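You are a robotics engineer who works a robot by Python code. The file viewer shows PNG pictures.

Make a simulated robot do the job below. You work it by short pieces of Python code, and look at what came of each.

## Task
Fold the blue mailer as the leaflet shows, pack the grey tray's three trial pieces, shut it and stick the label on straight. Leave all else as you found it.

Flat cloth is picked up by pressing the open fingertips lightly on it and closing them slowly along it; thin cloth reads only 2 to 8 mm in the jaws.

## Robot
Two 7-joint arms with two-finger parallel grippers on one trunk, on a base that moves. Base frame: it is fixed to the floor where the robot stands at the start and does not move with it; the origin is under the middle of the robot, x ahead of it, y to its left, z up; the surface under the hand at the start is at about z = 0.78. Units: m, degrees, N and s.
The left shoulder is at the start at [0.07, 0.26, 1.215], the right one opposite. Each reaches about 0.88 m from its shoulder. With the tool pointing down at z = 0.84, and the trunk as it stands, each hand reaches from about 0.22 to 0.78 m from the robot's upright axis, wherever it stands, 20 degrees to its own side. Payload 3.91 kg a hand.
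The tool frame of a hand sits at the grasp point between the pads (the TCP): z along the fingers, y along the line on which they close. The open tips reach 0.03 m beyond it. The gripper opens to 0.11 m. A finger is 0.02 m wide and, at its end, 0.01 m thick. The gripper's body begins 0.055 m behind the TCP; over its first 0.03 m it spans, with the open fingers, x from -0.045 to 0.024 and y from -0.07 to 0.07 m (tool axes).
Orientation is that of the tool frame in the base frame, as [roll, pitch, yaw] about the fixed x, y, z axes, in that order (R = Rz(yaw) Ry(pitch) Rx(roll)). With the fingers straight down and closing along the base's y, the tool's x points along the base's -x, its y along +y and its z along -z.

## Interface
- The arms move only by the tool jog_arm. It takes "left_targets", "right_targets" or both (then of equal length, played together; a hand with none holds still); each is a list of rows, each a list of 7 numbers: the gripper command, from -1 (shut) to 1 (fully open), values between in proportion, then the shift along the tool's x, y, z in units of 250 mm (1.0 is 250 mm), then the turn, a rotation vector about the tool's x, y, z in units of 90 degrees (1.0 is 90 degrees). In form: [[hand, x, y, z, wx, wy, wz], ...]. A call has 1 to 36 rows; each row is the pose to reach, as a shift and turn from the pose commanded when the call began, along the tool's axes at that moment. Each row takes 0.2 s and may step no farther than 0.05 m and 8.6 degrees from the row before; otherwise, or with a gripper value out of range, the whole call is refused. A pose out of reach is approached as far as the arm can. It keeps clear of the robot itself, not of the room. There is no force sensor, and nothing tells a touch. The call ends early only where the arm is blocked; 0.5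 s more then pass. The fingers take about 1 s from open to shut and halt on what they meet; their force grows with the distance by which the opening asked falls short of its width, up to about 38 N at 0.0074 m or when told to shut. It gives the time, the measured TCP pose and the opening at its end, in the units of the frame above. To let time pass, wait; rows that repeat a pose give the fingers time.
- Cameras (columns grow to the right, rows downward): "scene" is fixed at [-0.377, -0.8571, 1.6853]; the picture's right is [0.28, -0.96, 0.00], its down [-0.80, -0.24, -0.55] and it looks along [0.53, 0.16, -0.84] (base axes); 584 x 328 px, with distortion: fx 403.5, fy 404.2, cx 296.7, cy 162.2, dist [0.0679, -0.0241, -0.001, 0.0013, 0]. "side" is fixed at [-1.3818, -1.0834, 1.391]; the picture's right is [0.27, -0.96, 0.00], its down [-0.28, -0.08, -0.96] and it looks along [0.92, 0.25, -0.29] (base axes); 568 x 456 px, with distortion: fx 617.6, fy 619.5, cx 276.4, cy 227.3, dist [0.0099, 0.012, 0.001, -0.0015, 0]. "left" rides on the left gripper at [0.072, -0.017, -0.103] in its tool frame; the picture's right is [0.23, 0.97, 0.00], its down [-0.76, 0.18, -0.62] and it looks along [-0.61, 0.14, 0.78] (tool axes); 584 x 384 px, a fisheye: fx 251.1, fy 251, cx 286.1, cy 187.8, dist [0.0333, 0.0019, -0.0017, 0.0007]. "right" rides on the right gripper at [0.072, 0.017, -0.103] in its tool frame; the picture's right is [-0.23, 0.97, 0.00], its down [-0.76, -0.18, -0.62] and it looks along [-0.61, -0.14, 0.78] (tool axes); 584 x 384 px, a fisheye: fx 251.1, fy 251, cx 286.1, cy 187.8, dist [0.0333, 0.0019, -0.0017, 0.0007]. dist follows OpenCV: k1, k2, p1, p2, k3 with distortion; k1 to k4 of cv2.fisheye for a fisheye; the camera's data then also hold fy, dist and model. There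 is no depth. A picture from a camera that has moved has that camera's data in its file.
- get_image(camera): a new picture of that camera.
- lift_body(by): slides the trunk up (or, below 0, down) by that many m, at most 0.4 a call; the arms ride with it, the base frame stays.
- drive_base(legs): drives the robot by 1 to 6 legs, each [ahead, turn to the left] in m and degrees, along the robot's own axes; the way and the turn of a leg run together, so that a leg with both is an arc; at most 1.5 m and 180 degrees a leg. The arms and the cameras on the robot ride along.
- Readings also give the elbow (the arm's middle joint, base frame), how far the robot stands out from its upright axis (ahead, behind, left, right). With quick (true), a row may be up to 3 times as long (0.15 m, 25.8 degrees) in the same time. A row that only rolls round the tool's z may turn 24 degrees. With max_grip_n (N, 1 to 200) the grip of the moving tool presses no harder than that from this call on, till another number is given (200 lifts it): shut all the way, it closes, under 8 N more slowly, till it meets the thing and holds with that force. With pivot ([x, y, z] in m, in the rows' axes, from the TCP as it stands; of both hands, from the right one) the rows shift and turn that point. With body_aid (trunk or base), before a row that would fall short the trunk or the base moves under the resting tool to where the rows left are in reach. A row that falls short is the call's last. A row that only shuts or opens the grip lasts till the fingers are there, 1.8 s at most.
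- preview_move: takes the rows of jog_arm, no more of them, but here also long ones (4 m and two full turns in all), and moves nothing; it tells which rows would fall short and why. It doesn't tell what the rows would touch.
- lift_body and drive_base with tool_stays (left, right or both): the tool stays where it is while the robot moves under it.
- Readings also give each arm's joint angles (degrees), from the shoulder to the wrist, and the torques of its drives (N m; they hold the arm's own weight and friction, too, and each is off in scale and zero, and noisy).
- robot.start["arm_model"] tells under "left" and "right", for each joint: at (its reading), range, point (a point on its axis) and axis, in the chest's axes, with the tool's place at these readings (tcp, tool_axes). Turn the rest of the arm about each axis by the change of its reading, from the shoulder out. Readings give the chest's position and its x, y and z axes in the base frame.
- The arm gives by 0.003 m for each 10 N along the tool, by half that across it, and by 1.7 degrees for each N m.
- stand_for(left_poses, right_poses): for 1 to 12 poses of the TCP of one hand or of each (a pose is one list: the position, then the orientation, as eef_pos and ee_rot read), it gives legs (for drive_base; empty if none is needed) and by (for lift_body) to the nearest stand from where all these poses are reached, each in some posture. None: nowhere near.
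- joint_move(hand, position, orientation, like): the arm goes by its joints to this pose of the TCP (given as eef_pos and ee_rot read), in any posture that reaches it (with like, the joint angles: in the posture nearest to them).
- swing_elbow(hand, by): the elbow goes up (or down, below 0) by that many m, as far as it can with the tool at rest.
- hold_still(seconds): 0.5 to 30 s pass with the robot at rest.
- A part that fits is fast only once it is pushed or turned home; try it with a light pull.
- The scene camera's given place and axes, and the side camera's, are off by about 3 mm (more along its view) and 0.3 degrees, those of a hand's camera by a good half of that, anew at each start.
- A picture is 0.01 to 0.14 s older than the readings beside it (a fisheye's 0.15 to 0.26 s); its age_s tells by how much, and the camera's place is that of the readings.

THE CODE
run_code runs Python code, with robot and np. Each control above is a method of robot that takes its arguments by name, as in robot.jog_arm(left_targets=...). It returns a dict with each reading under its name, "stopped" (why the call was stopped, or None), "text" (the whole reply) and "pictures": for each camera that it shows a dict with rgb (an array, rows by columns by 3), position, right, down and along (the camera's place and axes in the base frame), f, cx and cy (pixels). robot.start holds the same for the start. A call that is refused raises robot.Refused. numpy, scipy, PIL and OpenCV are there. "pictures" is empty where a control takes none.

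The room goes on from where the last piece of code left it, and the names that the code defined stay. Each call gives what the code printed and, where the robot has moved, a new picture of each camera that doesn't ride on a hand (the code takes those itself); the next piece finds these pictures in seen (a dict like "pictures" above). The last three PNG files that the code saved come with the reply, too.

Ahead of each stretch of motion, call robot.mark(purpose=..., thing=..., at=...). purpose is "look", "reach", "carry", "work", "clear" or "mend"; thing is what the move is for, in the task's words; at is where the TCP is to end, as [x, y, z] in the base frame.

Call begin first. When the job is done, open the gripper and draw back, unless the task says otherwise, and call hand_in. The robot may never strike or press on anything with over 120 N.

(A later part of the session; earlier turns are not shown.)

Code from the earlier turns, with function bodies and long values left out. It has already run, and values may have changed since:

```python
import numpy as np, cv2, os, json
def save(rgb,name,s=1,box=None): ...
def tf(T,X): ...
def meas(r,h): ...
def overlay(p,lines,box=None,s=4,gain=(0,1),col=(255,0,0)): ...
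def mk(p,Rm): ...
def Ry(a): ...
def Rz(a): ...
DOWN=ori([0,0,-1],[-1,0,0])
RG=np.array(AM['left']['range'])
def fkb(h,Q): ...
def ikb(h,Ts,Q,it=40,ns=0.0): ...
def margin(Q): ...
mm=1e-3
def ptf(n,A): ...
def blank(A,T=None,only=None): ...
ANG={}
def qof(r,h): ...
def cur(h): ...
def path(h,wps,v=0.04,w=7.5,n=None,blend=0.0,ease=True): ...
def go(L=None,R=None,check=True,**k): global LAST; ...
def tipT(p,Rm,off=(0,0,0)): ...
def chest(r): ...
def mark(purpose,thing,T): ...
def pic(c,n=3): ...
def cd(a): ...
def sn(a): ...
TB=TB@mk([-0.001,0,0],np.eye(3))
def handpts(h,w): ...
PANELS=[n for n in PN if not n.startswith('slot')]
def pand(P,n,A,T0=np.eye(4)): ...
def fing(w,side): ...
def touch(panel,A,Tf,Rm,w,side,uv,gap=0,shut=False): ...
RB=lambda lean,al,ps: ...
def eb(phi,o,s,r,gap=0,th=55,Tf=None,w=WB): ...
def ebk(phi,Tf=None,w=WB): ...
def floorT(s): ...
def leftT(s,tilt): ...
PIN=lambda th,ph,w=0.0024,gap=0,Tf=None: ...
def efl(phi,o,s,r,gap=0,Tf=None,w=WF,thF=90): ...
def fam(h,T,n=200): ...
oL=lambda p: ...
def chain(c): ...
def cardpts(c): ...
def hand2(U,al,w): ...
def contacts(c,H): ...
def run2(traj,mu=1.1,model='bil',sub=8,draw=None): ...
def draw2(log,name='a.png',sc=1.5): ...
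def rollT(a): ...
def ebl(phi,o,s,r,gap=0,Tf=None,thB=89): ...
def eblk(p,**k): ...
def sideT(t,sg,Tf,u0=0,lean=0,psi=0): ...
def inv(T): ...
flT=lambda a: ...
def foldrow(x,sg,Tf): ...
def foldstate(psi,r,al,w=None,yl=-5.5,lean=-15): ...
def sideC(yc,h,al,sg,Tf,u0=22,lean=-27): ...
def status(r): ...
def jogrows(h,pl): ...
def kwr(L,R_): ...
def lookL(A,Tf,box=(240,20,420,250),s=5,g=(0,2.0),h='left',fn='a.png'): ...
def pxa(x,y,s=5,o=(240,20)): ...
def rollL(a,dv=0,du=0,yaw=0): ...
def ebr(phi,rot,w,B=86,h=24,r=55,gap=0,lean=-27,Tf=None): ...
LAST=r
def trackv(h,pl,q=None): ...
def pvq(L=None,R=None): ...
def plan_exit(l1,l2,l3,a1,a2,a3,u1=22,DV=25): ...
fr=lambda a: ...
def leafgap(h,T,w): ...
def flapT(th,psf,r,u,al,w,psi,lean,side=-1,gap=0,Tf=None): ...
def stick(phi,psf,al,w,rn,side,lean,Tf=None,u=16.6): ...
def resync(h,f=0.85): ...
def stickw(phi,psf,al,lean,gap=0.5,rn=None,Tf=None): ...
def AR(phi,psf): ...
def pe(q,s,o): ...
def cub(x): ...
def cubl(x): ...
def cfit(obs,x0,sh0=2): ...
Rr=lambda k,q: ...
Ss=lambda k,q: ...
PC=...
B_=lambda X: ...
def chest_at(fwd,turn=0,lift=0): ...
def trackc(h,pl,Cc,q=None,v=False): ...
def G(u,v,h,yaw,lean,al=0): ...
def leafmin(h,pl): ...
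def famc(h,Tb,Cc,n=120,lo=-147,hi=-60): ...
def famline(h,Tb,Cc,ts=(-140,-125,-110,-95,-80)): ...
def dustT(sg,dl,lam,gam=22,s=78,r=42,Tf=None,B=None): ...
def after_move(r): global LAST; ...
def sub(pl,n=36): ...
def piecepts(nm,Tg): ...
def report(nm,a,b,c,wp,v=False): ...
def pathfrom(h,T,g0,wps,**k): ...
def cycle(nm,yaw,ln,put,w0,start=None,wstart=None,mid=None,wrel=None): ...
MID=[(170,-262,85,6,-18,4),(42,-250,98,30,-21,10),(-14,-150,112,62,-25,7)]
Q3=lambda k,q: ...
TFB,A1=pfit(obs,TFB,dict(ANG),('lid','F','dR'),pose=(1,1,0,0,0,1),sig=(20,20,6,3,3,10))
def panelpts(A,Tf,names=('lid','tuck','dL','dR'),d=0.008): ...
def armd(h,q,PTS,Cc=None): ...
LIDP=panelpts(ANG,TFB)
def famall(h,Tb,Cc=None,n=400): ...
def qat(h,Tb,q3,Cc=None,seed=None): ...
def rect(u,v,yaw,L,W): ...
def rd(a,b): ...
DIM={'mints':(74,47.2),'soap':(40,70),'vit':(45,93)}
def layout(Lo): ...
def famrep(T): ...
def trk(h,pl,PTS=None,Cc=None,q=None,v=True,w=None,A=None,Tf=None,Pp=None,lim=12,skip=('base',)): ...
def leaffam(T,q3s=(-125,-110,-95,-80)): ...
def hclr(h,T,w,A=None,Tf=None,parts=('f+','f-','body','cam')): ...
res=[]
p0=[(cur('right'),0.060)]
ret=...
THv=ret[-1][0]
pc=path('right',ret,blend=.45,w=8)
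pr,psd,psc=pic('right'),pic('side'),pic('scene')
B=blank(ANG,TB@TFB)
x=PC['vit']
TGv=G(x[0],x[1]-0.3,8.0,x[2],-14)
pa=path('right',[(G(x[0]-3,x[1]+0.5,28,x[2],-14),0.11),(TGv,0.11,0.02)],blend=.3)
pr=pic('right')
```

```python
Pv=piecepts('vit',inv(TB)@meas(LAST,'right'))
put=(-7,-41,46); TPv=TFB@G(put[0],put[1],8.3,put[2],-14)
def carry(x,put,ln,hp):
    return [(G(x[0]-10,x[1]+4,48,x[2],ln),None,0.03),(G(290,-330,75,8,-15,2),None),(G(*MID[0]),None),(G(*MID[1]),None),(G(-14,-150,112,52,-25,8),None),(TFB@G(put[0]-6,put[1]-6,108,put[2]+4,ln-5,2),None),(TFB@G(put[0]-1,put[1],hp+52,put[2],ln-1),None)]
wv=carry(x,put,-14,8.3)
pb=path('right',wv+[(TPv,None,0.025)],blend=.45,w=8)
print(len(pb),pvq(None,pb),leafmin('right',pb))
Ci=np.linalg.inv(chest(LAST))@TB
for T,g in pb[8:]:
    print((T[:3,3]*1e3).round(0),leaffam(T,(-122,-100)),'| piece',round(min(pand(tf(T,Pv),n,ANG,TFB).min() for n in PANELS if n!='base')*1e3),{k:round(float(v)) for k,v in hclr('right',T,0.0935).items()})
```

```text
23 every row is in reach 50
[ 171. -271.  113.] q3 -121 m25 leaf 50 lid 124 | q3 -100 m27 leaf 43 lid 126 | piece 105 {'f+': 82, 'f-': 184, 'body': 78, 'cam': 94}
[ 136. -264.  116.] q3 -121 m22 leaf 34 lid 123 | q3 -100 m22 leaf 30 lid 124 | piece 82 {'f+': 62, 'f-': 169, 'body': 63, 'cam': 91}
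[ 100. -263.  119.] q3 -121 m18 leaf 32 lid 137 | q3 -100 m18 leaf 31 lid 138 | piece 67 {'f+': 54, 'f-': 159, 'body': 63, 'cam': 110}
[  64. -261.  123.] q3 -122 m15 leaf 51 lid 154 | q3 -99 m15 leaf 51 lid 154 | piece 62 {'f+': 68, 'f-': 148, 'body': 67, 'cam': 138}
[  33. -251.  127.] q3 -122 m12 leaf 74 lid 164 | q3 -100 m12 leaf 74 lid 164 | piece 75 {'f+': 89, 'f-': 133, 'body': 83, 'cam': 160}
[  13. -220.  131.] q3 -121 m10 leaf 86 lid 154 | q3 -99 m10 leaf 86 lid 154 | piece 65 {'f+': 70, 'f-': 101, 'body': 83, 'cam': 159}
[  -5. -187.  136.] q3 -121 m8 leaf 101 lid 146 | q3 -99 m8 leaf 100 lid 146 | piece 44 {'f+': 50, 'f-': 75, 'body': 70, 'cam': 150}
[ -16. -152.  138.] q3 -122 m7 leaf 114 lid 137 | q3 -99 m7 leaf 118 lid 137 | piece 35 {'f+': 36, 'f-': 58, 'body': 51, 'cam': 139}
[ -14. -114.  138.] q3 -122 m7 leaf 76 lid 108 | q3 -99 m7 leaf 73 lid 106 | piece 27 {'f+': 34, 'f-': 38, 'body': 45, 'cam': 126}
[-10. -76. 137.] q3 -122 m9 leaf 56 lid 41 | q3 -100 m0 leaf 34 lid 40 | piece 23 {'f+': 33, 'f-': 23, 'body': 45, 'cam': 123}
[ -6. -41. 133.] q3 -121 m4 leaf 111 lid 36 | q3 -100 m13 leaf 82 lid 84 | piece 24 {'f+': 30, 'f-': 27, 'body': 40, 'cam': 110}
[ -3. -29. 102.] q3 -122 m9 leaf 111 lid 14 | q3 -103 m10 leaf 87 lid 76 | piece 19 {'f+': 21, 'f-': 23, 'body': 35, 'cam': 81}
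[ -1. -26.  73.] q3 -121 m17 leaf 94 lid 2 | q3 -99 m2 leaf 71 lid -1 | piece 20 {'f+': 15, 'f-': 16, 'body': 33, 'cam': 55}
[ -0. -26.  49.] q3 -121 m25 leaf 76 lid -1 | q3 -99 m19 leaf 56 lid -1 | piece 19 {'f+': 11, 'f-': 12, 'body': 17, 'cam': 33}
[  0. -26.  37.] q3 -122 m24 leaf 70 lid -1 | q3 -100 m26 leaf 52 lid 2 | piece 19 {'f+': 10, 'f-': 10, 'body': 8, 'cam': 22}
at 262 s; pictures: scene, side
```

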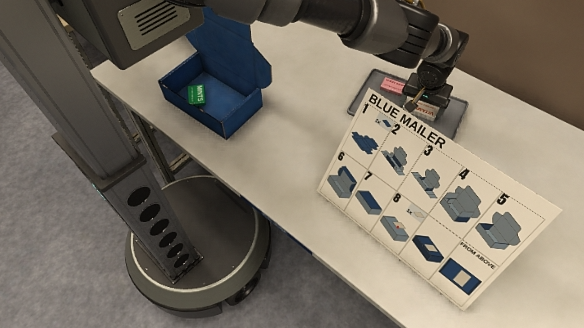

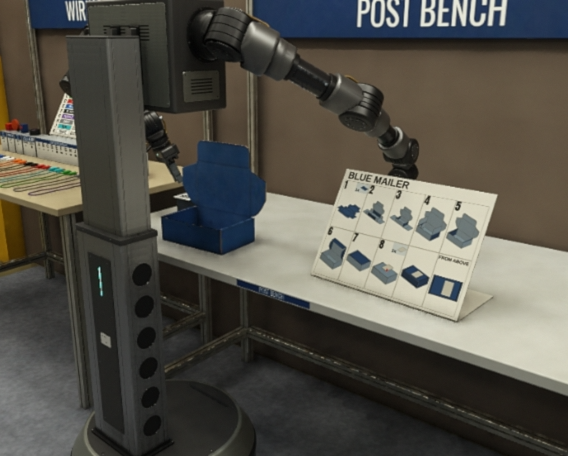

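```python
mark('carry','vitamin C pack',TPv)
pb=path('right',wv,blend=.45,w=8)
r=go(None,pb)
def cublT(x,Tf): return [tf(TB@Tf@inv(TB),L) for L in cubl(x)]
pr,psd,psc=pic('right'),pic('side'),pic('scene')
MI=[-16,57,48,73.7,47.1,13.2,3]
B=blank(ANG,TB@TFB)
save(overlay(pr,B+[(L,(255,255,0)) for L in cublT(MI,TFB)]+[(L,(0,255,255)) for L in cublT([*put,45.3,93.5,15,3],TFB)],None,2.3,(0,1.3)),'a.png')
print('lid',round(armd('right',qof(LAST,'right'),LIDP)*1e3))
```

```text
preview: every row is in reach
t 266.6 stopped None chest z 1.3903
  left cmd [136.9 304.4 151.5] err [-1.8  1.9 -0.1] rot [0.  0.1 0.2] w 0.0304 q [ 28.  66. -74. 130. -33. -47.  96.]
  right cmd [ -1.2 -26.5  89.3] err [ 0.6 -1.3  1. ] rot [ 0.2  0.2 -0.1] w 0.0935 q [  56.   -0. -126.  119.  -68.  -60.  156.]
lid 7
at 267 s; pictures: scene, side, a.png
```

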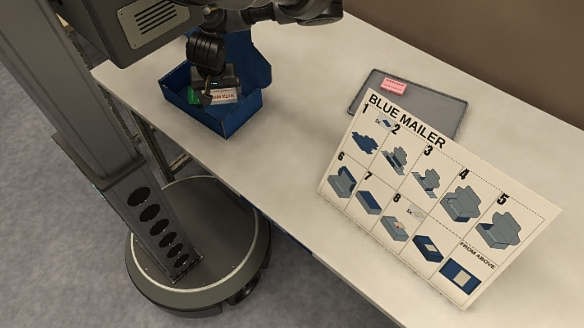

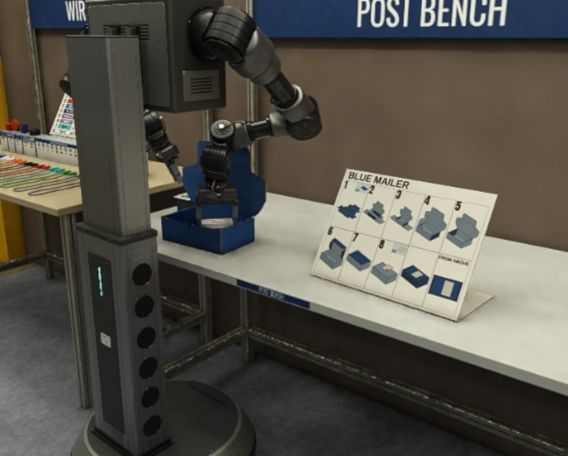

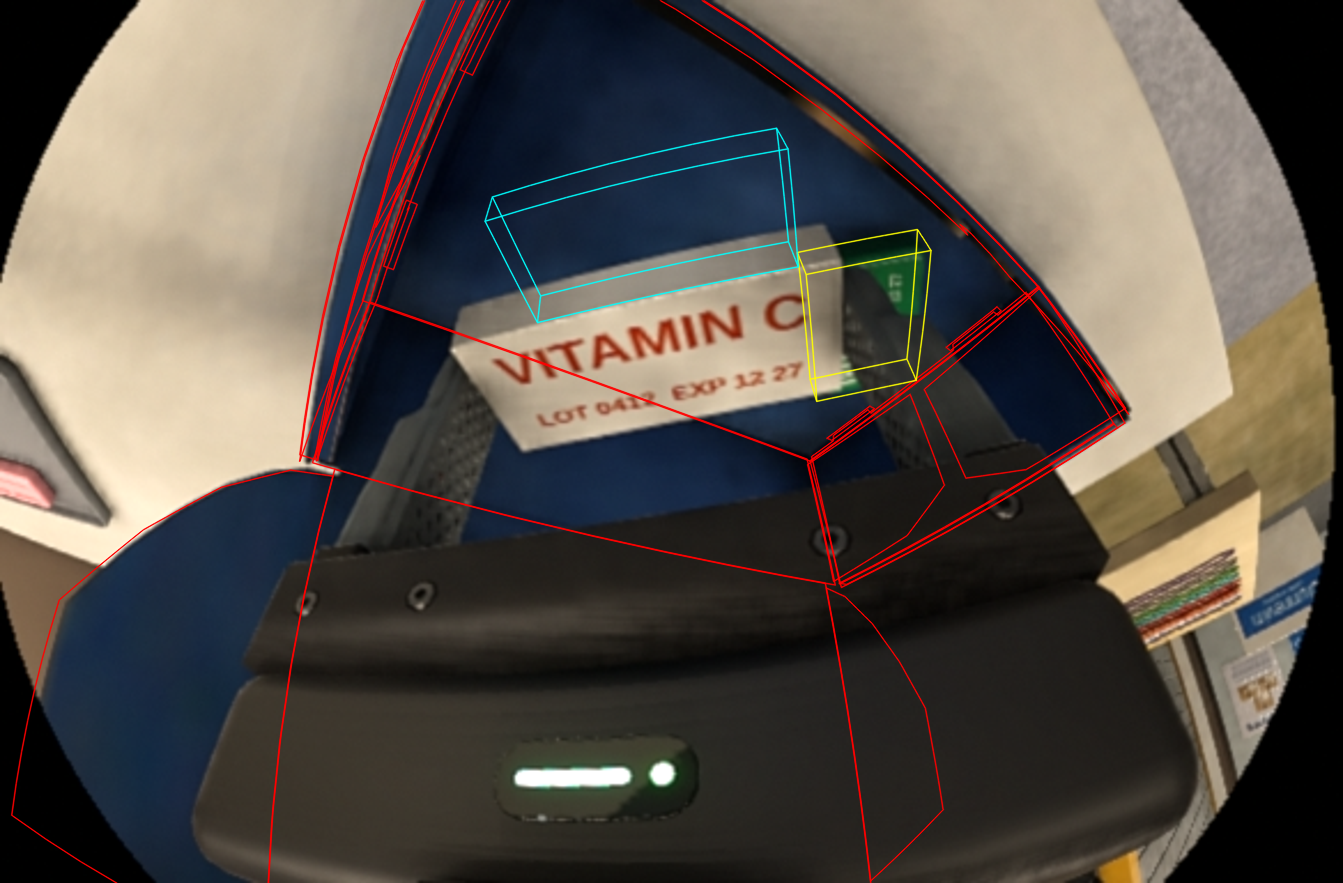

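```python
put=(-7.5,-42.5,47); TPv=TFB@G(put[0],put[1],8.0,put[2],-14)
print(hclr('right',TPv,0.1),rd(rect(*put,45.3,93.5),rect(-16,55,48,*DIM['mints'])))
pb=path('right',[(TFB@G(put[0],put[1],30,put[2],-14),None),(TPv,None,0.02)],blend=.3)
r=go(None,pb)
pr=pic('right')
save(overlay(pr,B+[(L,(255,255,0)) for L in cublT(MI,TFB)]+[(L,(0,255,255)) for L in cublT([*put,45.3,93.5,15,3],TFB)],None,2.3,(0,1.3)),'a.png')
print('lid',round(armd('right',qof(LAST,'right'),LIDP)*1e3))
```

```text
{'f+': np.float64(6.360279781252507), 'f-': np.float64(6.903232477653623), 'body': np.float64(6.437599503900431), 'cam': np.float64(21.486372678459393)} 6.508671995796372
preview: every row is in reach
t 267.6 stopped None chest z 1.3897
  left cmd [136.9 304.4 151.5] err [-1.8  2.1 -0.2] rot [0.  0.1 0.2] w 0.0304 q [ 28.  66. -74. 130. -34. -47.  96.]
  right cmd [ -0.2 -27.7  37.1] err [0.6 0.  0.5] rot [ 0.2 -0.1  0.2] w 0.0935 q [  51.    5. -126.  109.  -48.  -60.  129.]
lid -3
at 268 s; pictures: scene, side, a.png
```

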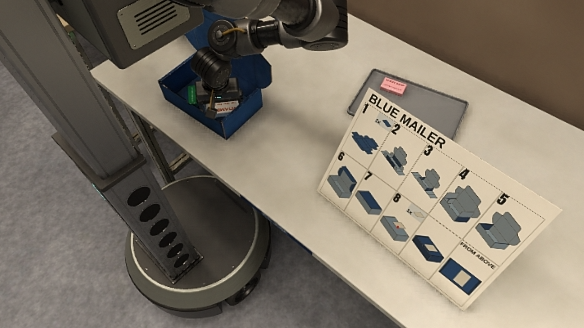

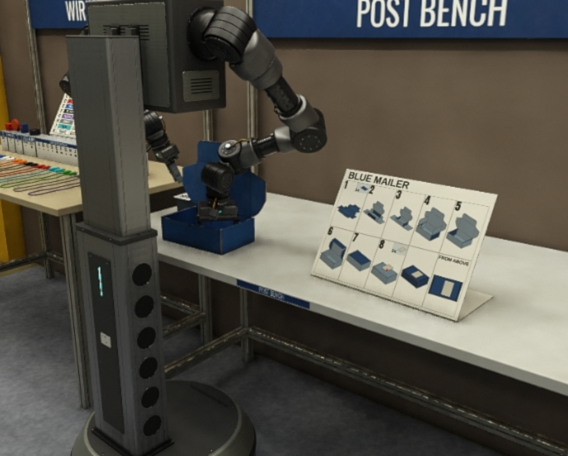

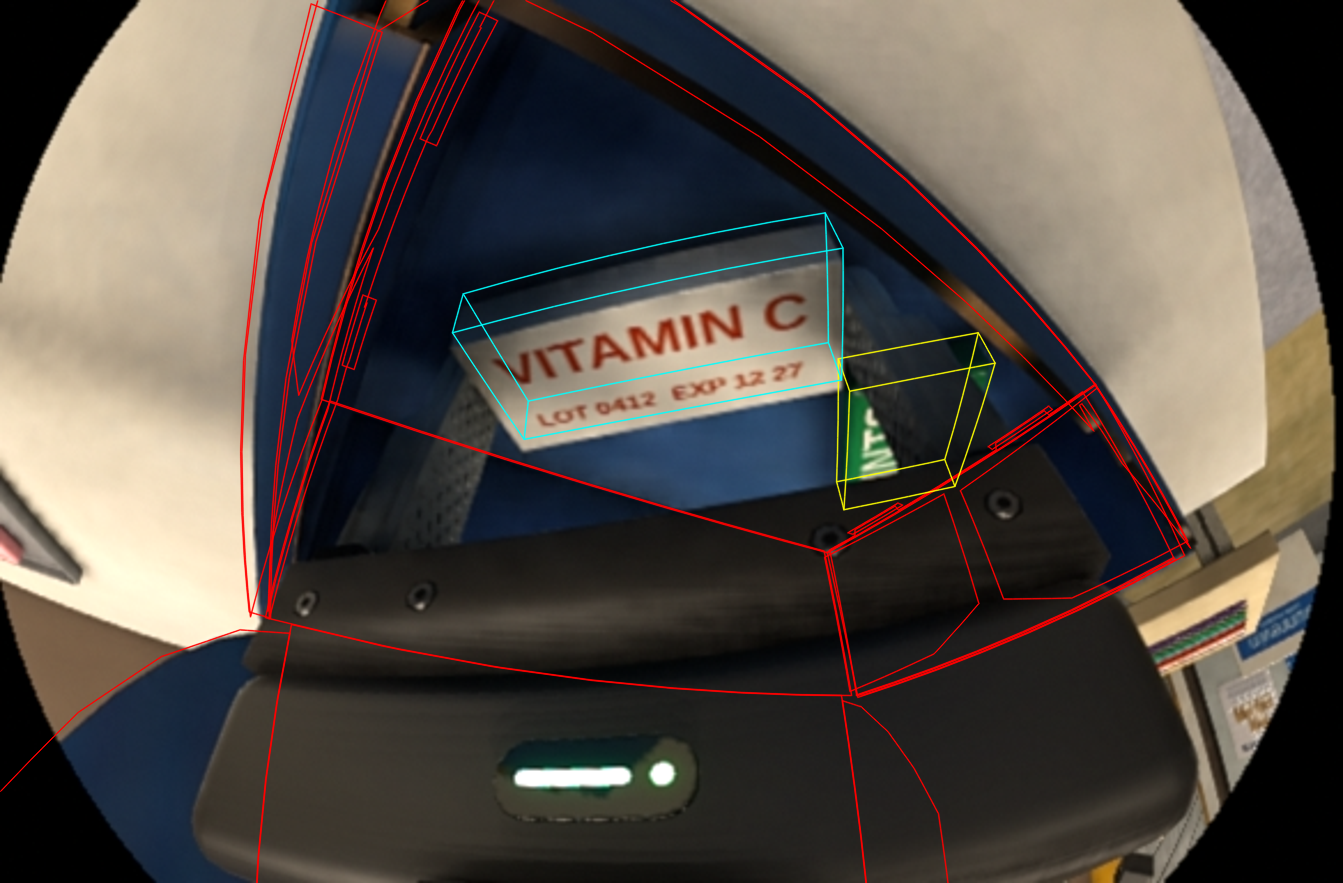

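```python
x=PC['soap']
def back(x,put,ln,hp,w0,w1):
    return [(TFB@G(put[0],put[1]+1,hp+40,put[2],ln-1),w0),(TFB@G(put[0]-6,put[1]-4,108,put[2]+4,ln-5,2),w0),(G(-14,-150,110,52,-25,8),w1),(G(*MID[1]),w1),(G(*MID[0]),w1),(G(290,-305,72,9,-15,2),w1),(G(x[0]-14,x[1]+3,52,x[2],-14),w1)]
ret=back(x,put,-14,8,0.099,0.088)
pc=pathfrom('right',cur('right'),0.099,ret,blend=.45,w=8)
print(len(pc),pvq(None,pc),leafmin('right',pc))
for T,g in pc[:6]+pc[-6:]: print((T[:3,3]*1e3).round(0),leaffam(T,(-122,-100)),{k:round(float(v)) for k,v in hclr('right',T,g).items()})
```

```text
19 every row is in reach 58
[ -0. -27.  57.] q3 -121 m25 leaf 77 lid -1 | q3 -99 m15 leaf 57 lid -2 {'f+': 10, 'f-': 11, 'body': 24, 'cam': 40}
[ -2. -30.  96.] q3 -122 m14 leaf 101 lid 7 | q3 -96 m10 leaf 108 lid 79 {'f+': 17, 'f-': 19, 'body': 35, 'cam': 75}
[ -6. -38. 131.] q3 -122 m6 leaf 111 lid 32 | q3 -99 m14 leaf 87 lid 82 {'f+': 27, 'f-': 27, 'body': 40, 'cam': 107}
[-10. -73. 137.] q3 -121 m10 leaf 54 lid 38 | q3 -99 m0 leaf 35 lid 38 {'f+': 32, 'f-': 22, 'body': 45, 'cam': 121}
[ -14. -112.  137.] q3 -122 m8 leaf 75 lid 107 | q3 -99 m7 leaf 73 lid 105 {'f+': 33, 'f-': 35, 'body': 45, 'cam': 125}
[ -16. -151.  137.] q3 -121 m7 leaf 114 lid 135 | q3 -99 m7 leaf 118 lid 135 {'f+': 34, 'f-': 58, 'body': 51, 'cam': 139}
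[ 216. -284.  108.] q3 -122 m24 leaf 43 lid 148 | q3 -100 m36 leaf 45 lid 151 {'f+': 124, 'f-': 212, 'body': 116, 'cam': 112}
[ 254. -297.  104.] q3 -121 m25 leaf 51 lid 177 | q3 -99 m38 leaf 51 lid 177 {'f+': 161, 'f-': 244, 'body': 149, 'cam': 133}
[ 290. -310.   99.] q3 -121 m25 leaf 72 lid 207 | q3 -99 m38 leaf 72 lid 203 {'f+': 198, 'f-': 278, 'body': 186, 'cam': 160}
[ 327. -324.   92.] q3 -121 m25 leaf 101 lid 236 | q3 -99 m39 leaf 99 lid 230 {'f+': 235, 'f-': 314, 'body': 222, 'cam': 193}
[ 363. -337.   85.] q3 -122 m24 leaf 133 lid 261 | q3 -100 m39 leaf 112 lid 260 {'f+': 272, 'f-': 351, 'body': 259, 'cam': 228}
[ 382. -343.   81.] q3 -122 m24 leaf 144 lid 270 | q3 -99 m39 leaf 108 lid 275 {'f+': 291, 'f-': 370, 'body': 278, 'cam': 246}
at 268 s; pictures: scene, side
```

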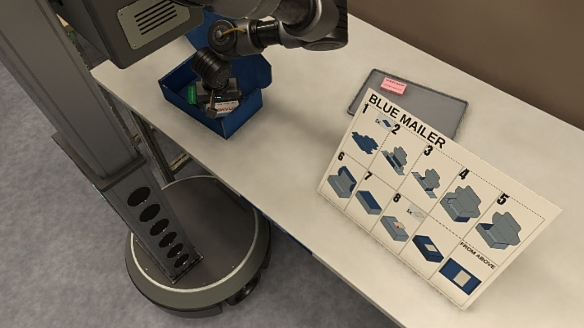

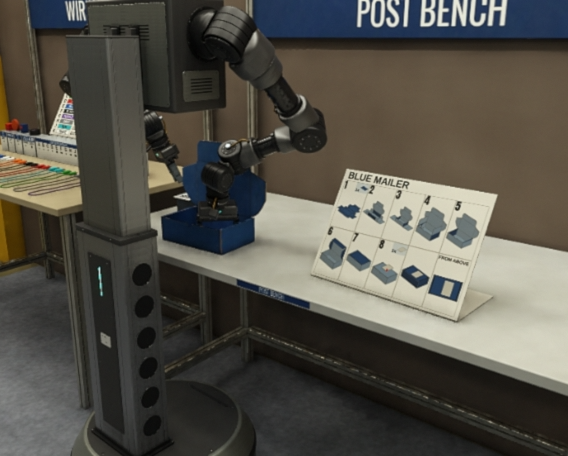

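```python
mark('clear','vitamin C pack',ret[1][0])
r=go(None,[(cur('right'),0.099)])
mark('reach','soap',ret[-1][0])
r=go(None,path('right',ret,blend=.45,w=8))
pr,psd,psc=pic('right'),pic('side'),pic('scene')
save(overlay(pr,cubl(PC['soap']),(100,20,480,280),3.2),'a.png')
VI=[*put,45.3,93.5,15,3]
B=blank(ANG,TB@TFB)
save(np.hstack([overlay(psc,[],(140,0,290,150),4.5),overlay(psc,B+[(L,(255,255,0)) for L in cublT(MI,TFB)+cublT(VI,TFB)],(140,0,290,150),4.5)]),'b.png')
```

```text
preview: every row is in reach
t 268.2 stopped None chest z 1.3897
  left cmd [136.9 304.4 151.5] err [-1.9  1.8 -0.1] rot [0.  0.1 0.2] w 0.0304 q [ 28.  66. -74. 130. -34. -47.  96.]
  right cmd [ -0.2 -27.7  37.1] err [ 0.8 -0.1  0.4] rot [ 0.2 -0.1  0.2] w 0.0993 q [  51.    5. -126.  109.  -48.  -60.  129.]
preview: every row is in reach
t 272.8 stopped None chest z 1.3899
  left cmd [136.9 304.4 151.5] err [-2.   1.5  0. ] rot [0.2 0.1 0.1] w 0.0304 q [ 28.  66. -74. 130. -33. -47.  96.]
  right cmd [ 381.6 -343.5   81.1] err [-0.3 -0.8  0.3] rot [ 0.  -0.1 -0.1] w 0.0876 q [ 59.  34. -87.  60. -50. -15.  90.]
at 273 s; pictures: scene, side, a.png, b.png
```

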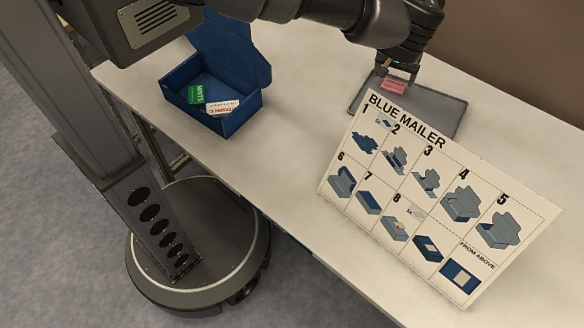

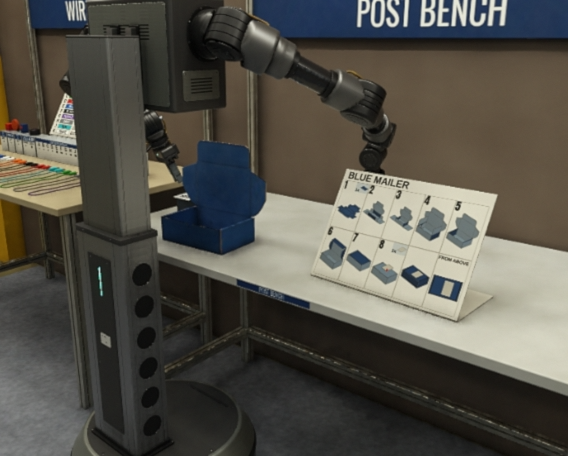

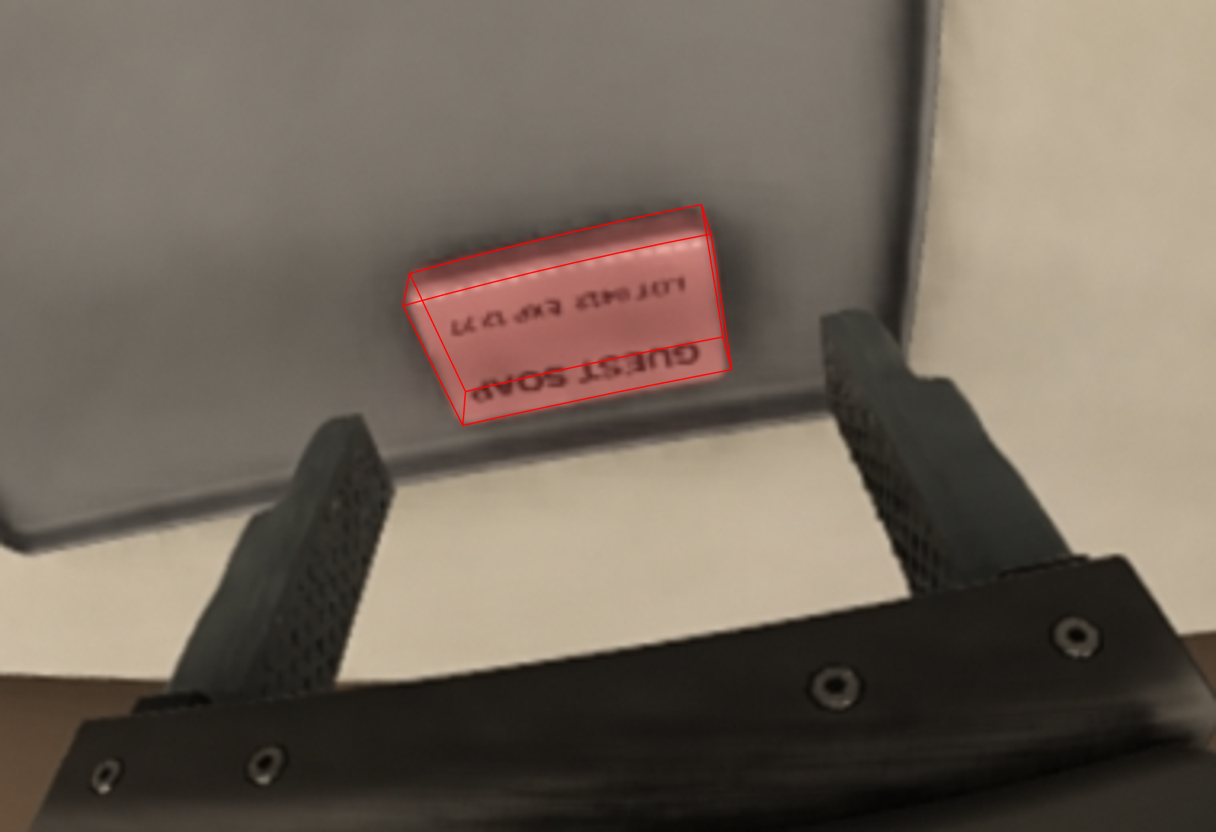

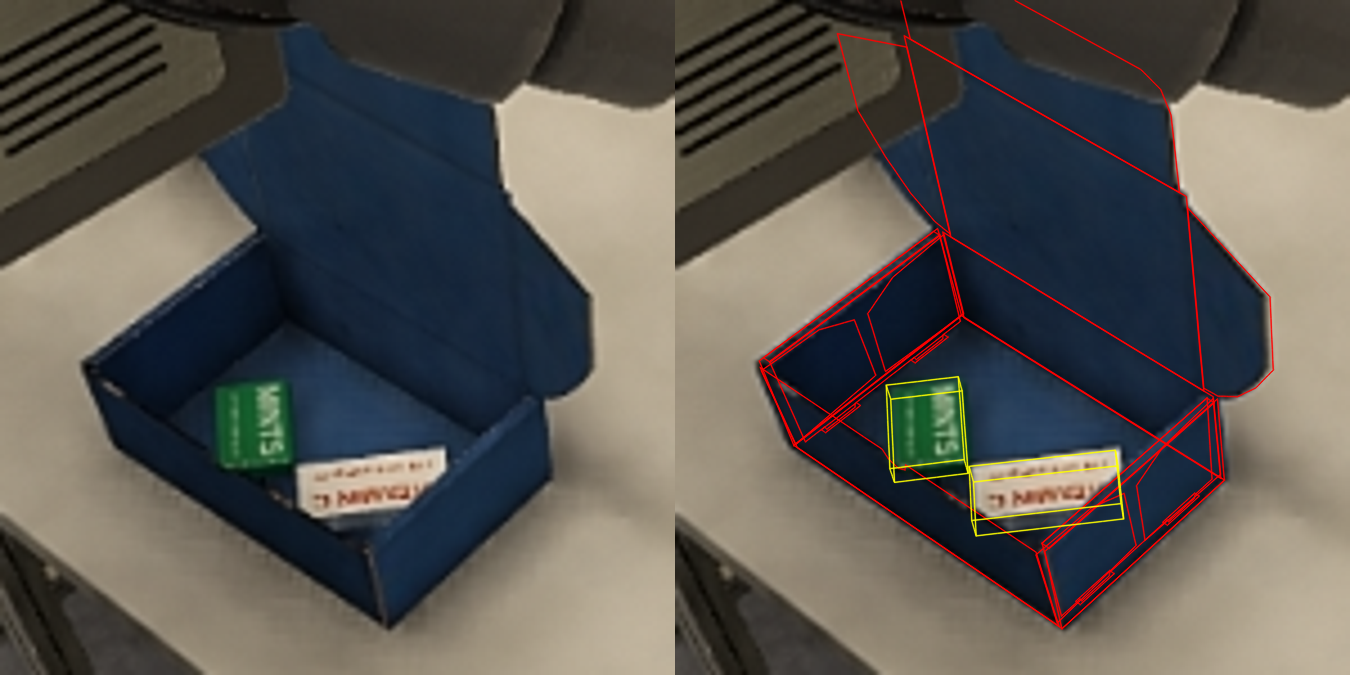

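```python
resync('right')
x=PC['soap']; TGs=G(x[0]+1,x[1]+0.3,8.0,x[2],-14)
pa=path('right',[(G(x[0]-2,x[1]+0.5,28,x[2],-14),0.088),(TGs,0.088,0.02)],blend=.3)
mark('reach','soap',TGs)
r=go(None,pa+[(TGs,0.058)],max_grip_n=14)
wS=r['right_width']
if 0.066<wS<0.074:
    put=(-6.5,-41,47); TPs=TFB@G(put[0],put[1],24.0,put[2],-14)
    wv=[(G(x[0]-10,x[1]+4,48,x[2],-14),None,0.03),(G(290,-305,72,9,-15,2),None),(G(*MID[0]),None),(G(*MID[1]),None),(G(-14,-150,112,52,-25,8),None),(TFB@G(put[0]-6,put[1]-6,108,put[2]+4,-19,2),None),(TFB@G(put[0]-1,put[1],58,put[2],-15),None),(TPs,None,0.02)]
    mark('carry','soap',TPs)
    r=go(None,path('right',wv,blend=.45,w=8))
pr=pic('right')
save(overlay(pr,blank(ANG,TB@TFB)+[(L,(255,255,0)) for L in cublT(MI,TFB)+cublT(VI,TFB)],None,2.3,(0,1.3)),'a.png')
```

```text
preview: every row is in reach
t 275.7 stopped None chest z 1.3899
  left cmd [136.9 304.4 151.5] err [-1.9  1.8 -0.1] rot [0.2 0.1 0.2] w 0.0304 q [ 28.  66. -74. 130. -33. -47.  96.]
  right cmd [ 396.6 -346.2   37.1] err [ 1.7 -0.4 -0. ] rot [ 0.1 -0.1 -0. ] w 0.0695 q [ 57.  26. -88.  42. -45.  -8.  82.]
preview: every row is in reach
t 281.1 stopped None chest z 1.39
  left cmd [136.9 304.4 151.5] err [-1.8  1.9 -0.1] rot [0.2 0.1 0.2] w 0.0304 q [ 28.  66. -74. 130. -34. -47.  96.]
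  right cmd [  0.7 -26.1  53.1] err [-0.9 -0.6  1. ] rot [0.2 0.1 0. ] w 0.0695 q [  51.    5. -124.  112.  -56.  -60.  136.]
at 281 s; pictures: scene, side, a.png
```

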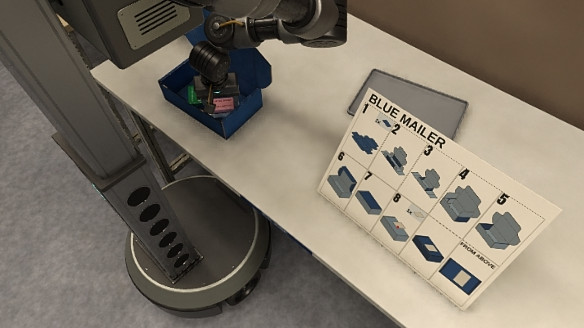

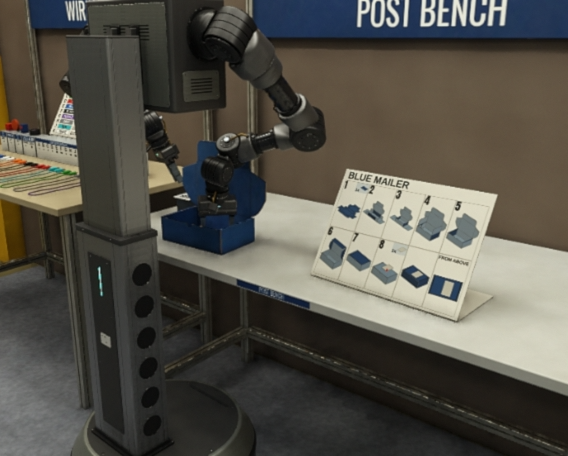

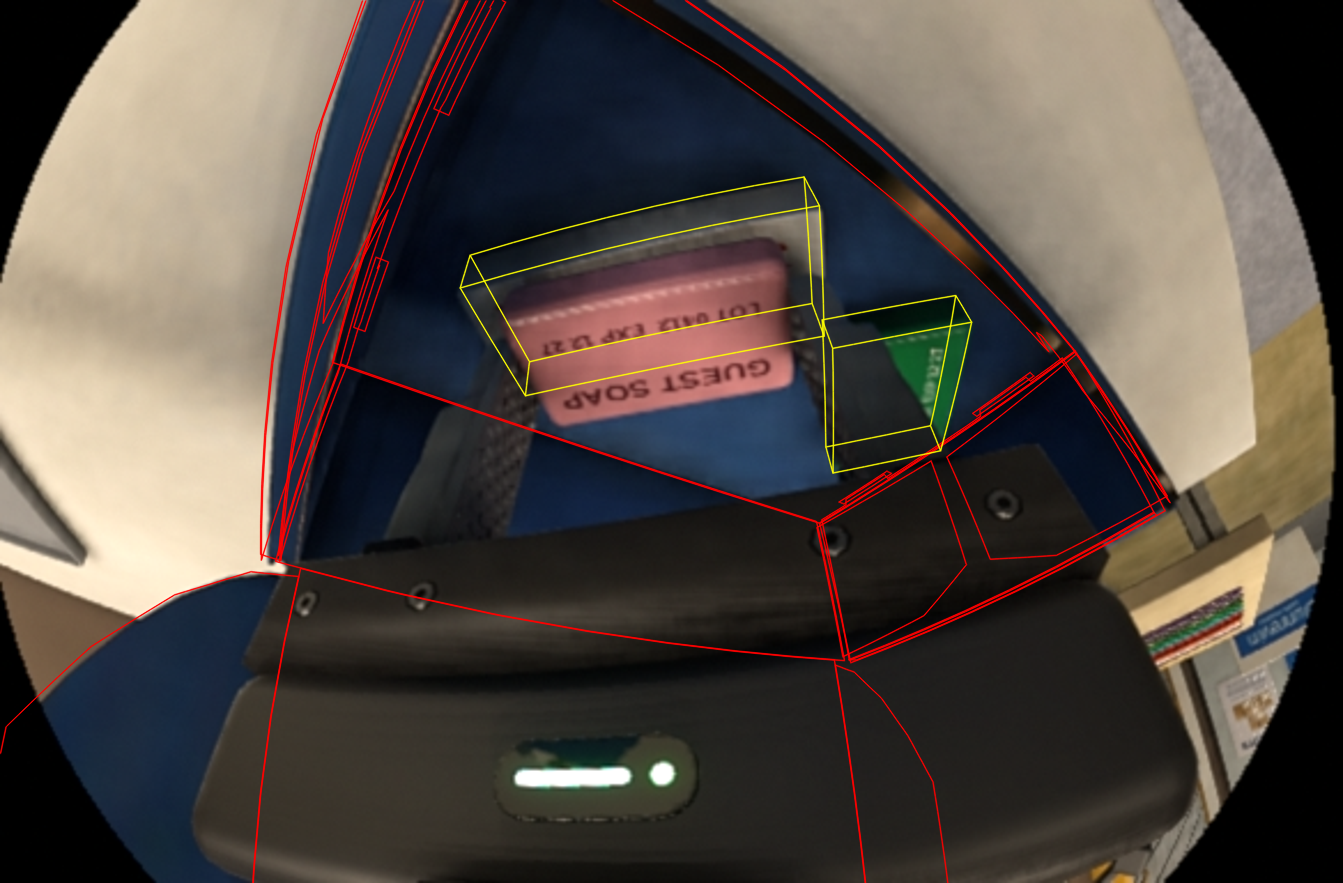

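```python
FLIP=mk([0,0,0],Rz(180))
def dT(sg,dl,lam,gam=45,s=90,r=43,flip=False,back=0,Tf=None):
    T,A=dustT(sg,dl,lam,gam,s,r,Tf=Tf); T=T@mk([0,0,-back*mm],np.eye(3))
    return (T@FLIP if flip else T),A
def AL(lam,tau,dl=90): return dict(ANG,lid=lam+90-ANG['B'],tuck=tau,dL=dl,dR=dl)
def wedgeT(lam,tau,w,tilt,d=36,v=0,Tf=None,yaw=90,gap=0):
    """near finger on the tuck's outer face; tool leans to the robot by tilt; d: place of the finger's inner edge"""
    Tf=TFB if Tf is None else Tf; A=AL(lam,tau); Tt=ptf('tuck',A)
    Rm=Ry(-tilt)@Rz(yaw)@DOWN; yn=Rm[:,1]*(-1 if Rm[0,1]>0 else 1)   # yn points to the near finger
    n=-Tt[:3,2]; e=Tt[:3,0]
    if yn@n>0: P=tf(Tt,np.array([[299.5+d,v,0.3-gap]])*mm)[0]*1e3-yn*w/2
    else: P=tf(Tt,np.array([[299.5+d+9.5,v,0.3-gap]])*mm)[0]*1e3-yn*(w/2+9.5)
    return Tf@tipT(P,Rm),A
def labT(p,pitch=80,roll=90,yaw=0): return tipT(p,Rz(yaw)@Ry(-pitch)@DOWN@Rz(roll))
def seqs(flip=False,gam=45):
    L=[dT(1,d,0,gam,flip=flip)[0] for d in (0,15,30,45,60,75,93)]+[dT(1,93,l,gam,flip=flip)[0] for l in (15,30,45)]+[dT(1,93,45,gam,flip=flip,back=50)[0]]
    Rr=[dT(-1,d,0,gam,flip=flip)[0] for d in (5,15,30,45,60,75,93)]+[dT(-1,93,l,gam,flip=flip)[0] for l in (15,30,45)]+[dT(-1,93,45,gam,flip=flip,back=50)[0]]
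    return L,Rr
Wd=[wedgeT(45,0,60,20,gap=15)[0],wedgeT(45,45,60,10)[0],wedgeT(45,100,46,5)[0],wedgeT(58,118,37,27)[0],wedgeT(70,118,37,39)[0]]
def best(h,Ts,Cc,n=40,seed=0,wide=True):
    """follow the poses from many seeds; gives the best least margin"""
    Ci=np.linalg.inv(Cc)@TB; rs=np.random.RandomState(seed)
    Q=np.array([35,35,-90,90,0,-30,0.])+rs.uniform(-1,1,(n,7))*np.array([45,35,45,35,70,60,165]); Q=np.clip(Q,RG[:,0],RG[:,1])
    m=np.full(n,1e3); Qs=[]
    for i,T in enumerate(Ts):
        Q,e=ikb(h,np.tile(Ci@T,(n,1,1)),Q,45 if i==0 else 22,0.05)
        m=np.minimum(m,np.where(e<1.5e-3,margin(Q),-e*1e3)); Qs.append(Q)
    Qs=np.array(Qs); jump=np.abs(np.diff(Qs,axis=0)).max((0,2)) if len(Ts)>1 else np.zeros(n)
    m=np.where((Qs[:,:,2]<-20).all(0),m,m-100)-np.maximum(jump-45,0)
    k=m.argmax(); return m[k],Qs[:,k]
import time; t0=time.time()
for fwd in (-0.2,-0.3,-0.4):
    for lift in (-0.05,-0.15,-0.25,-0.35):
        Cc,_=chest_at(fwd,0,lift); o=[]
        for flip in (False,True):
            L,Rr=seqs(flip); o+=[round(best('left',L,Cc,24)[0]),round(best('right',Rr,Cc,24)[0])]
        print(fwd,lift,'camdown L,R',o[:2],'camup',o[2:],'wedge',round(best('right',Wd,Cc,24)[0]))
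print(time.time()-t0)
```

```text
-0.2 -0.05 camdown L,R [-216, -177] camup [-216, -182] wedge -93
-0.2 -0.15 camdown L,R [-430, -403] camup [-554, -471] wedge -113
-0.2 -0.25 camdown L,R [-468, -336] camup [-531, -486] wedge -54
-0.2 -0.35 camdown L,R [-422, -342] camup [-420, -474] wedge 2
-0.3 -0.05 camdown L,R [-101, -79] camup [-106, -76] wedge 8
-0.3 -0.15 camdown L,R [-288, -150] camup [-514, -576] wedge 6
-0.3 -0.25 camdown L,R [-318, -283] camup [-496, -579] wedge 7
-0.3 -0.35 camdown L,R [-385, -332] camup [-421, -549] wedge 13
-0.4 -0.05 camdown L,R [-4, -29] camup [-3, -88] wedge 15
-0.4 -0.15 camdown L,R [-51, -18] camup [-418, -3] wedge 16
-0.4 -0.25 camdown L,R [-187, -50] camup [-383, -15] wedge 16
-0.4 -0.35 camdown L,R [-226, -114] camup [-343, -409] wedge 13
4.9624245166778564
at 281 s; pictures: none, as the robot has not moved
```

```python
for gam in (45,35,25):
  print('gam',gam)
  for fwd in (-0.35,-0.45,-0.55,-0.65):
    row=[]
    for lift in (0.03,-0.08,-0.2,-0.35):
        Cc,_=chest_at(fwd,0,lift); o=[]
        for flip in (False,True):
            L,Rr=seqs(flip,gam); o+=[round(best('left',L,Cc,24)[0]),round(best('right',Rr,Cc,24)[0])]
        row.append('%5.2f: %s w%d'%(lift,o,round(best('right',Wd,Cc,24)[0])))
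    print(fwd,' | '.join(row))
```

```text
gam 45
-0.35  0.03: [-13, 1, -10, -18] w17 | -0.08: [-70, -35, -77, -36] w15 | -0.20: [-228, -96, -451, -428] w13 | -0.35: [-299, -264, -406, -501] w17
-0.45  0.03: [-31, -70, -31, -69] w8 | -0.08: [-9, -32, 2, -144] w8 | -0.20: [-9, -20, -18, -4] w10 | -0.35: [-148, -59, -256, 8] w-1
-0.55  0.03: [-120, -254, -118, -158] w-167 | -0.08: [-84, -222, -85, -222] w-133 | -0.20: [-135, -101, -81, -102] w-113 | -0.35: [-60, -199, -72, -199] w-124
-0.65  0.03: [-220, -237, -237, -240] w-252 | -0.08: [-175, -232, -262, -1550] w-225 | -0.20: [-277, -293, -217, -261] w-245 | -0.35: [-253, -200, -217, -227] w-215
gam 35
-0.35  0.03: [-14, -7, 2, -10] w17 | -0.08: [-56, -15, -396, 1] w15 | -0.20: [-211, -116, -380, -267] w13 | -0.35: [-301, -268, -314, -420] w17
-0.45  0.03: [-68, -58, -36, -58] w8 | -0.08: [5, -33, 10, -121] w8 | -0.20: [-32, -8, -229, 3] w10 | -0.35: [-165, -18, -113, -1] w-1
-0.55  0.03: [-220, -985, -208, -1230] w-167 | -0.08: [-79, -216, -80, -116] w-133 | -0.20: [-61, -100, -61, -100] w-113 | -0.35: [-63, -101, -69, -102] w-124
-0.65  0.03: [-199, -233, -290, -247] w-252 | -0.08: [-1029, -207, -1536, -247] w-225 | -0.20: [-190, -198, -256, -240] w-245 | -0.35: [-226, -217, -286, -249] w-215
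gam 25
-0.35  0.03: [1, -12, 8, -14] w17 | -0.08: [-93, 1, -296, 11] w15 | -0.20: [-211, -205, -283, -335] w13 | -0.35: [-305, -258, -140, -174] w17
-0.45  0.03: [-391, -72, -134, -72] w8 | -0.08: [11, -117, 13, -116] w8 | -0.20: [-109, -33, -95, -33] w10 | -0.35: [-165, -125, 1, -72] w-1
-0.55  0.03: [-200, -175, -257, -212] w-167 | -0.08: [-251, -165, -101, -208] w-133 | -0.20: [-87, -130, -86, -127] w-113 | -0.35: [-108, -133, -103, -131] w-124
-0.65  0.03: [-240, -232, -313, -276] w-252 | -0.08: [-226, -550, -273, -1575] w-225 | -0.20: [-243, -524, -256, -261] w-245 | -0.35: [-257, -807, -259, -293] w-215
at 281 s; pictures: none, as the robot has not moved
```

```python
def pm(h,T,Cc,n=80,seed=0):
    Ci=np.linalg.inv(Cc)@TB; rs=np.random.RandomState(seed)
    Q=np.array([35,35,-90,90,0,-30,0.])+rs.uniform(-1,1,(n,7))*np.array([50,45,55,45,75,70,165]); Q=np.clip(Q,RG[:,0],RG[:,1])
    Q,e=ikb(h,np.tile(Ci@T,(n,1,1)),Q,50,0.05); m=np.where(e<1.5e-3,margin(Q),-e*1e3); m=np.where(Q[:,2]<-20,m,m-100); k=m.argmax(); return m[k],Q[k]
for fwd,lift in [(-0.35,0.03),(-0.38,-0.02),(-0.42,-0.08),(-0.42,-0.2)]:
    Cc,_=chest_at(fwd,0,lift); print(fwd,lift)
    for flip in (False,True):
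        L,Rr=seqs(flip,45)
        for h,S in(('left',L),('right',Rr)):
            print('  ',h,flip,[round(pm(h,T,Cc)[0]) for T in S])
Cc,_=chest_at(-0.38,0,-0.02)
for flip in (False,True):
    L,Rr=seqs(flip,45)
    for h,S in(('left',L),('right',Rr)):
        m,Q=best(h,S,Cc,120); print(h,flip,round(m)); print(Q.round(0))
```

```text
-0.35 0.03
   left False [46, 54, 59, 51, 46, 45, 40, 27, 26, 20, 20]
   right False [33, 47, 55, 57, 55, 51, 46, 38, 34, 26, 28]
   left True [38, 48, 55, 51, 46, 45, 40, 24, 16, 19, 15]
   right True [32, 41, 49, 57, 55, 51, 46, 36, 25, 26, 22]
-0.38 -0.02
   left False [45, 51, 57, 50, 46, 44, 36, 30, 26, 23, 23]
   right False [28, 46, 52, 57, 54, 51, 44, 45, 35, 30, 31]
   left True [38, 50, 56, 51, 46, 44, 36, 31, 17, 18, 14]
   right True [28, 42, 52, 57, 54, 51, 44, 45, 23, 24, 19]
-0.42 -0.08
   left False [40, 49, 53, 52, 47, 40, 31, 33, 26, 25, 25]
   right False [15, 37, 50, 53, 53, 49, 39, 47, 36, 32, 33]
   left True [38, 49, 53, 53, 47, 42, 31, 33, 21, 14, 8]
   right True [15, 38, 50, 53, 53, 50, 39, 47, 25, 23, 17]
-0.42 -0.2
   left False [39, 45, 47, 44, 39, 20, 14, 21, 18, 25, 23]
   right False [28, 41, 45, 48, 45, 38, 21, 35, 30, 34, 33]
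   left True [39, 45, 47, 44, 39, 31, 20, 21, 18, 10, 12]
   right True [28, 41, 45, 47, 45, 39, 28, 35, 26, 11, 7]
left False -9
[[  83.   25. -136.   57.    2.   42.   73.]
 [  82.   33. -126.   74.   -6.   20.   75.]
 [  79.   37. -118.   86.  -10.   -1.   82.]
 [  75.   38. -112.   95.  -13.  -21.   91.]
 [  71.   36. -106.  100.  -18.  -40.  103.]
 [  66.   30.  -98.  100.  -32.  -57.  120.]
 [  53.   19.  -74.   93.  -59.  -76.  137.]
 [  67.   18. -114.   98.  -23.  -85.  141.]
 [  70.    5. -141.   91.   -9.  -97.  154.]
 [  61.   -3. -147.   75.  -19. -107.  171.]
 [  59.   -3. -147.   81.  -18. -115.  169.]]
right False -9
[[  74.    9. -114.   20.  -39.   59.   35.]
 [  68.   20.  -80.   40.  -55.   26.   28.]
 [  57.   28.  -63.   65.  -51.    1.   43.]
 [  49.   31.  -59.   80.  -44.  -17.   57.]
 [  45.   30.  -57.   89.  -38.  -35.   68.]
 [  42.   26.  -58.   93.  -32.  -52.   76.]
 [  42.   20.  -62.   93.  -22.  -71.   82.]
 [  57.   22. -111.   94.   33.  -69.   77.]
 [  53.   12. -133.   80.   78.  -63.   59.]
 [  36.    8. -121.   56.   84.  -40.   57.]
 [  25.   12. -102.   68.   83.  -23.   41.]]
left True -5
[[  78.   27. -116.   55.  -22.   40. -126.]
 [  74.   36. -106.   73.  -23.   18. -117.]
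 [  70.   40. -101.   85.  -21.   -3. -106.]
 [  66.   40.  -97.   94.  -20.  -22.  -96.]
 [  63.   37.  -94.   99.  -22.  -41.  -84.]
 [  60.   31.  -89.  100.  -32.  -58.  -68.]
 [  51.   20.  -70.   94.  -54.  -78.  -50.]
 [  67.   18. -114.   98.  -23.  -85.  -39.]
 [  69.    5. -138.   91.  -17.  -97.  -21.]
 [  60.   -3. -146.   75.  -26. -107.   -4.]
 [  56.   -1. -140.   80.  -32. -115.   -2.]]
right True -23
[[  75.   11. -115.   26.  -34.   57. -140.]
 [  72.   22.  -97.   47.  -40.   33. -138.]
 [  65.   31.  -85.   68.  -37.    9. -125.]
 [  60.   34.  -80.   81.  -33.  -11. -112.]
 [  56.   33.  -78.   90.  -30.  -30. -100.]
 [  54.   29.  -77.   93.  -30.  -48.  -89.]
 [  50.   21.  -72.   92.  -34.  -68.  -77.]
 [  65.   20. -120.   95.   22.  -71.  -84.]
 [  59.    8. -145.   79.   79.  -71. -111.]
 [  39.    7. -127.   55.   84.  -45. -120.]
 [  26.   12. -104.   67.   84.  -24. -138.]]
at 281 s; pictures: none, as the robot has not moved
```

```python
def seqf(sg,flip=False,gam=45,lam=45,s=90,r=43,d0=0):
    return [dT(sg,d,0,gam,s,r,flip)[0] for d in np.linspace(d0,93,13)]+[dT(sg,93,l,gam,s,r,flip)[0] for l in np.linspace(0,lam,8)[1:]]+[dT(sg,93,lam,gam,s,r,flip,back=b)[0] for b in (25,50)]
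def best2(h,Ts,Cc,n=60,seed=0):
    Ci=np.linalg.inv(Cc)@TB; rs=np.random.RandomState(seed)
    Q=np.array([35,35,-60,90,0,-30,0.])+rs.uniform(-1,1,(n,7))*np.array([50,45,85,45,75,70,165]); Q=np.clip(Q,RG[:,0],RG[:,1])
    m=np.full(n,1e3); Qs=[]
    for i,T in enumerate(Ts[::-1]):
        Q,e=ikb(h,np.tile(Ci@T,(n,1,1)),Q,45 if i==0 else 14,0.03)
        m=np.minimum(m,np.where(e<1.5e-3,margin(Q),-e*1e3)); Qs.append(Q)
    Qs=np.array(Qs)[::-1]; jump=np.abs(np.diff(Qs,axis=0)).max((0,2))
    m=m-np.maximum(jump-25,0); k=m.argmax(); return m[k],Qs[:,k]
Cc,_=chest_at(-0.38,0,-0.02)
for h,sg in(('left',1),('right',-1)):
    m,Q=best2(h,seqf(sg),Cc,150); print(h,round(m))
    for q in Q[::2]: print('  ',q.round(0),'elbow',tf(inv(TB)@Cc,fkb(h,q[None])[2][0])[3].round(3))
```

```text
left 0
   [ 52.  -3.  61.  35. -66. -97. -51.] elbow [-0.194  0.284  0.37 ]
   [  49.  -14.   73.   58.  -78. -103.  -38.] elbow [-0.217  0.216  0.353]
   [ 44. -21.  70.  74. -84. -95. -23.] elbow [-0.25   0.174  0.334]
   [ 28. -22.  44.  90. -65. -80. -13.] elbow [-0.323  0.163  0.283]
   [ 14. -15.  12. 100. -25. -71. -10.] elbow [-0.391  0.2    0.24 ]
   [ 14.  -1. -22. 100.  22. -68.  -6.] elbow [-0.387  0.271  0.229]
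   [ 24.   2. -48.  92.  65. -70. -10.] elbow [-0.329  0.274  0.253]
   [ 17.   4. -52.  94.  62. -51.  -2.] elbow [-0.374  0.292  0.233]
   [ 13.   6. -58.  89.  62. -32.   8.] elbow [-0.402  0.305  0.224]
   [ 11.   5. -61.  75.  64. -12.  19.] elbow [-0.415  0.296  0.22 ]
   [  9.   3. -64.  68.  69.  -2.  24.] elbow [-0.432  0.283  0.217]
right -10
   [ 63.   0.  46.  11. -14. -85. -99.] elbow [-0.185 -0.263  0.435]
   [ 52.  -1.  43.  29. -68. -79. -39.] elbow [-0.217 -0.255  0.376]
   [ 43. -10.  48.  54. -78. -82. -20.] elbow [-0.253 -0.193  0.331]
   [ 34. -17.  41.  75. -69. -78. -13.] elbow [-0.301 -0.142  0.298]
   [ 22. -17.  21.  89. -41. -72. -11.] elbow [-0.362 -0.13   0.262]
   [ 15.  -9.  -7.  95.  -4. -67.  -8.] elbow [-0.397 -0.166  0.239]
   [ 20.  -2. -34.  92.  37. -67.  -6.] elbow [-0.373 -0.198  0.245]
   [ 12.  -0. -35.  95.  34. -48.  -2.] elbow [-0.427 -0.21   0.225]
   [  6.   2. -37.  91.  33. -26.   4.] elbow [-0.464 -0.221  0.216]
   [  4.   2. -39.  80.  34.  -2.  10.] elbow [-0.479 -0.219  0.214]
   [  1.   2. -39.  76.  36.  11.  12.] elbow [-0.5   -0.216  0.212]
at 281 s; pictures: none, as the robot has not moved
```

```python
def best1(h,Ts,Cc,n=40,seed=0):
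    Ci=np.linalg.inv(Cc)@TB; rs=np.random.RandomState(seed)
    Q=np.array([60,35,-100,70,0,0,70.])+rs.uniform(-1,1,(n,7))*np.array([30,30,45,35,70,50,80]); Q=np.clip(Q,RG[:,0],RG[:,1])
    m=np.full(n,1e3); Qs=[]
    for i,T in enumerate(Ts):
        Q,e=ikb(h,np.tile(Ci@T,(n,1,1)),Q,45 if i==0 else 14,0.03)
        m=np.minimum(m,np.where(e<1.5e-3,margin(Q),-e*1e3)); Qs.append(Q)
    Qs=np.array(Qs); jump=np.abs(np.diff(Qs,axis=0)).max((0,2))
    m=m-np.maximum(jump-25,0); k=m.argmax(); return m[k],Qs[:,k]
for gam in (14,22):
  print('gam',gam)
  for fwd in (-0.24,-0.28,-0.32,-0.36,-0.40):
    row=[]
    for lift in (0.035,-0.03,-0.09,-0.15):
        Cc,_=chest_at(fwd,0,lift)
        o=[round(best1(h,seqf(sg,False,gam,47,88,38,0 if sg>0 else 5),Cc,20)[0]) for h,sg in(('left',1),('right',-1))]
        row.append('%5.2f: %s'%(lift,o))
    print(fwd,' | '.join(row))
```

```text
gam 14
-0.24  0.04: [-79, -13] | -0.03: [-342, -123] | -0.09: [-556, -468] | -0.15: [-571, -488]
-0.28  0.04: [-6, -55] | -0.03: [-189, -10] | -0.09: [-544, -183] | -0.15: [-566, -481]
-0.32  0.04: [7, -76] | -0.03: [-70, 2] | -0.09: [-258, -47] | -0.15: [-546, -208]
-0.36  0.04: [10, -38] | -0.03: [0, -5] | -0.09: [-104, 7] | -0.15: [-288, -54]
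-0.4  0.04: [11, -123] | -0.03: [10, 2] | -0.09: [-8, 11] | -0.15: [-110, 7]
gam 22
-0.24  0.04: [-80, -35] | -0.03: [-347, -127] | -0.09: [-559, -485] | -0.15: [-572, -494]
-0.28  0.04: [-10, -54] | -0.03: [-192, -7] | -0.09: [-547, -188] | -0.15: [-567, -482]
-0.32  0.04: [5, -102] | -0.03: [-71, -18] | -0.09: [-262, -93] | -0.15: [-546, -215]
-0.36  0.04: [2, -17] | -0.03: [1, -69] | -0.09: [-104, 4] | -0.15: [-293, -37]
-0.4  0.04: [1, -1042] | -0.03: [11, -97] | -0.09: [-12, -18] | -0.15: [-111, 8]
at 281 s; pictures: none, as the robot has not moved
```

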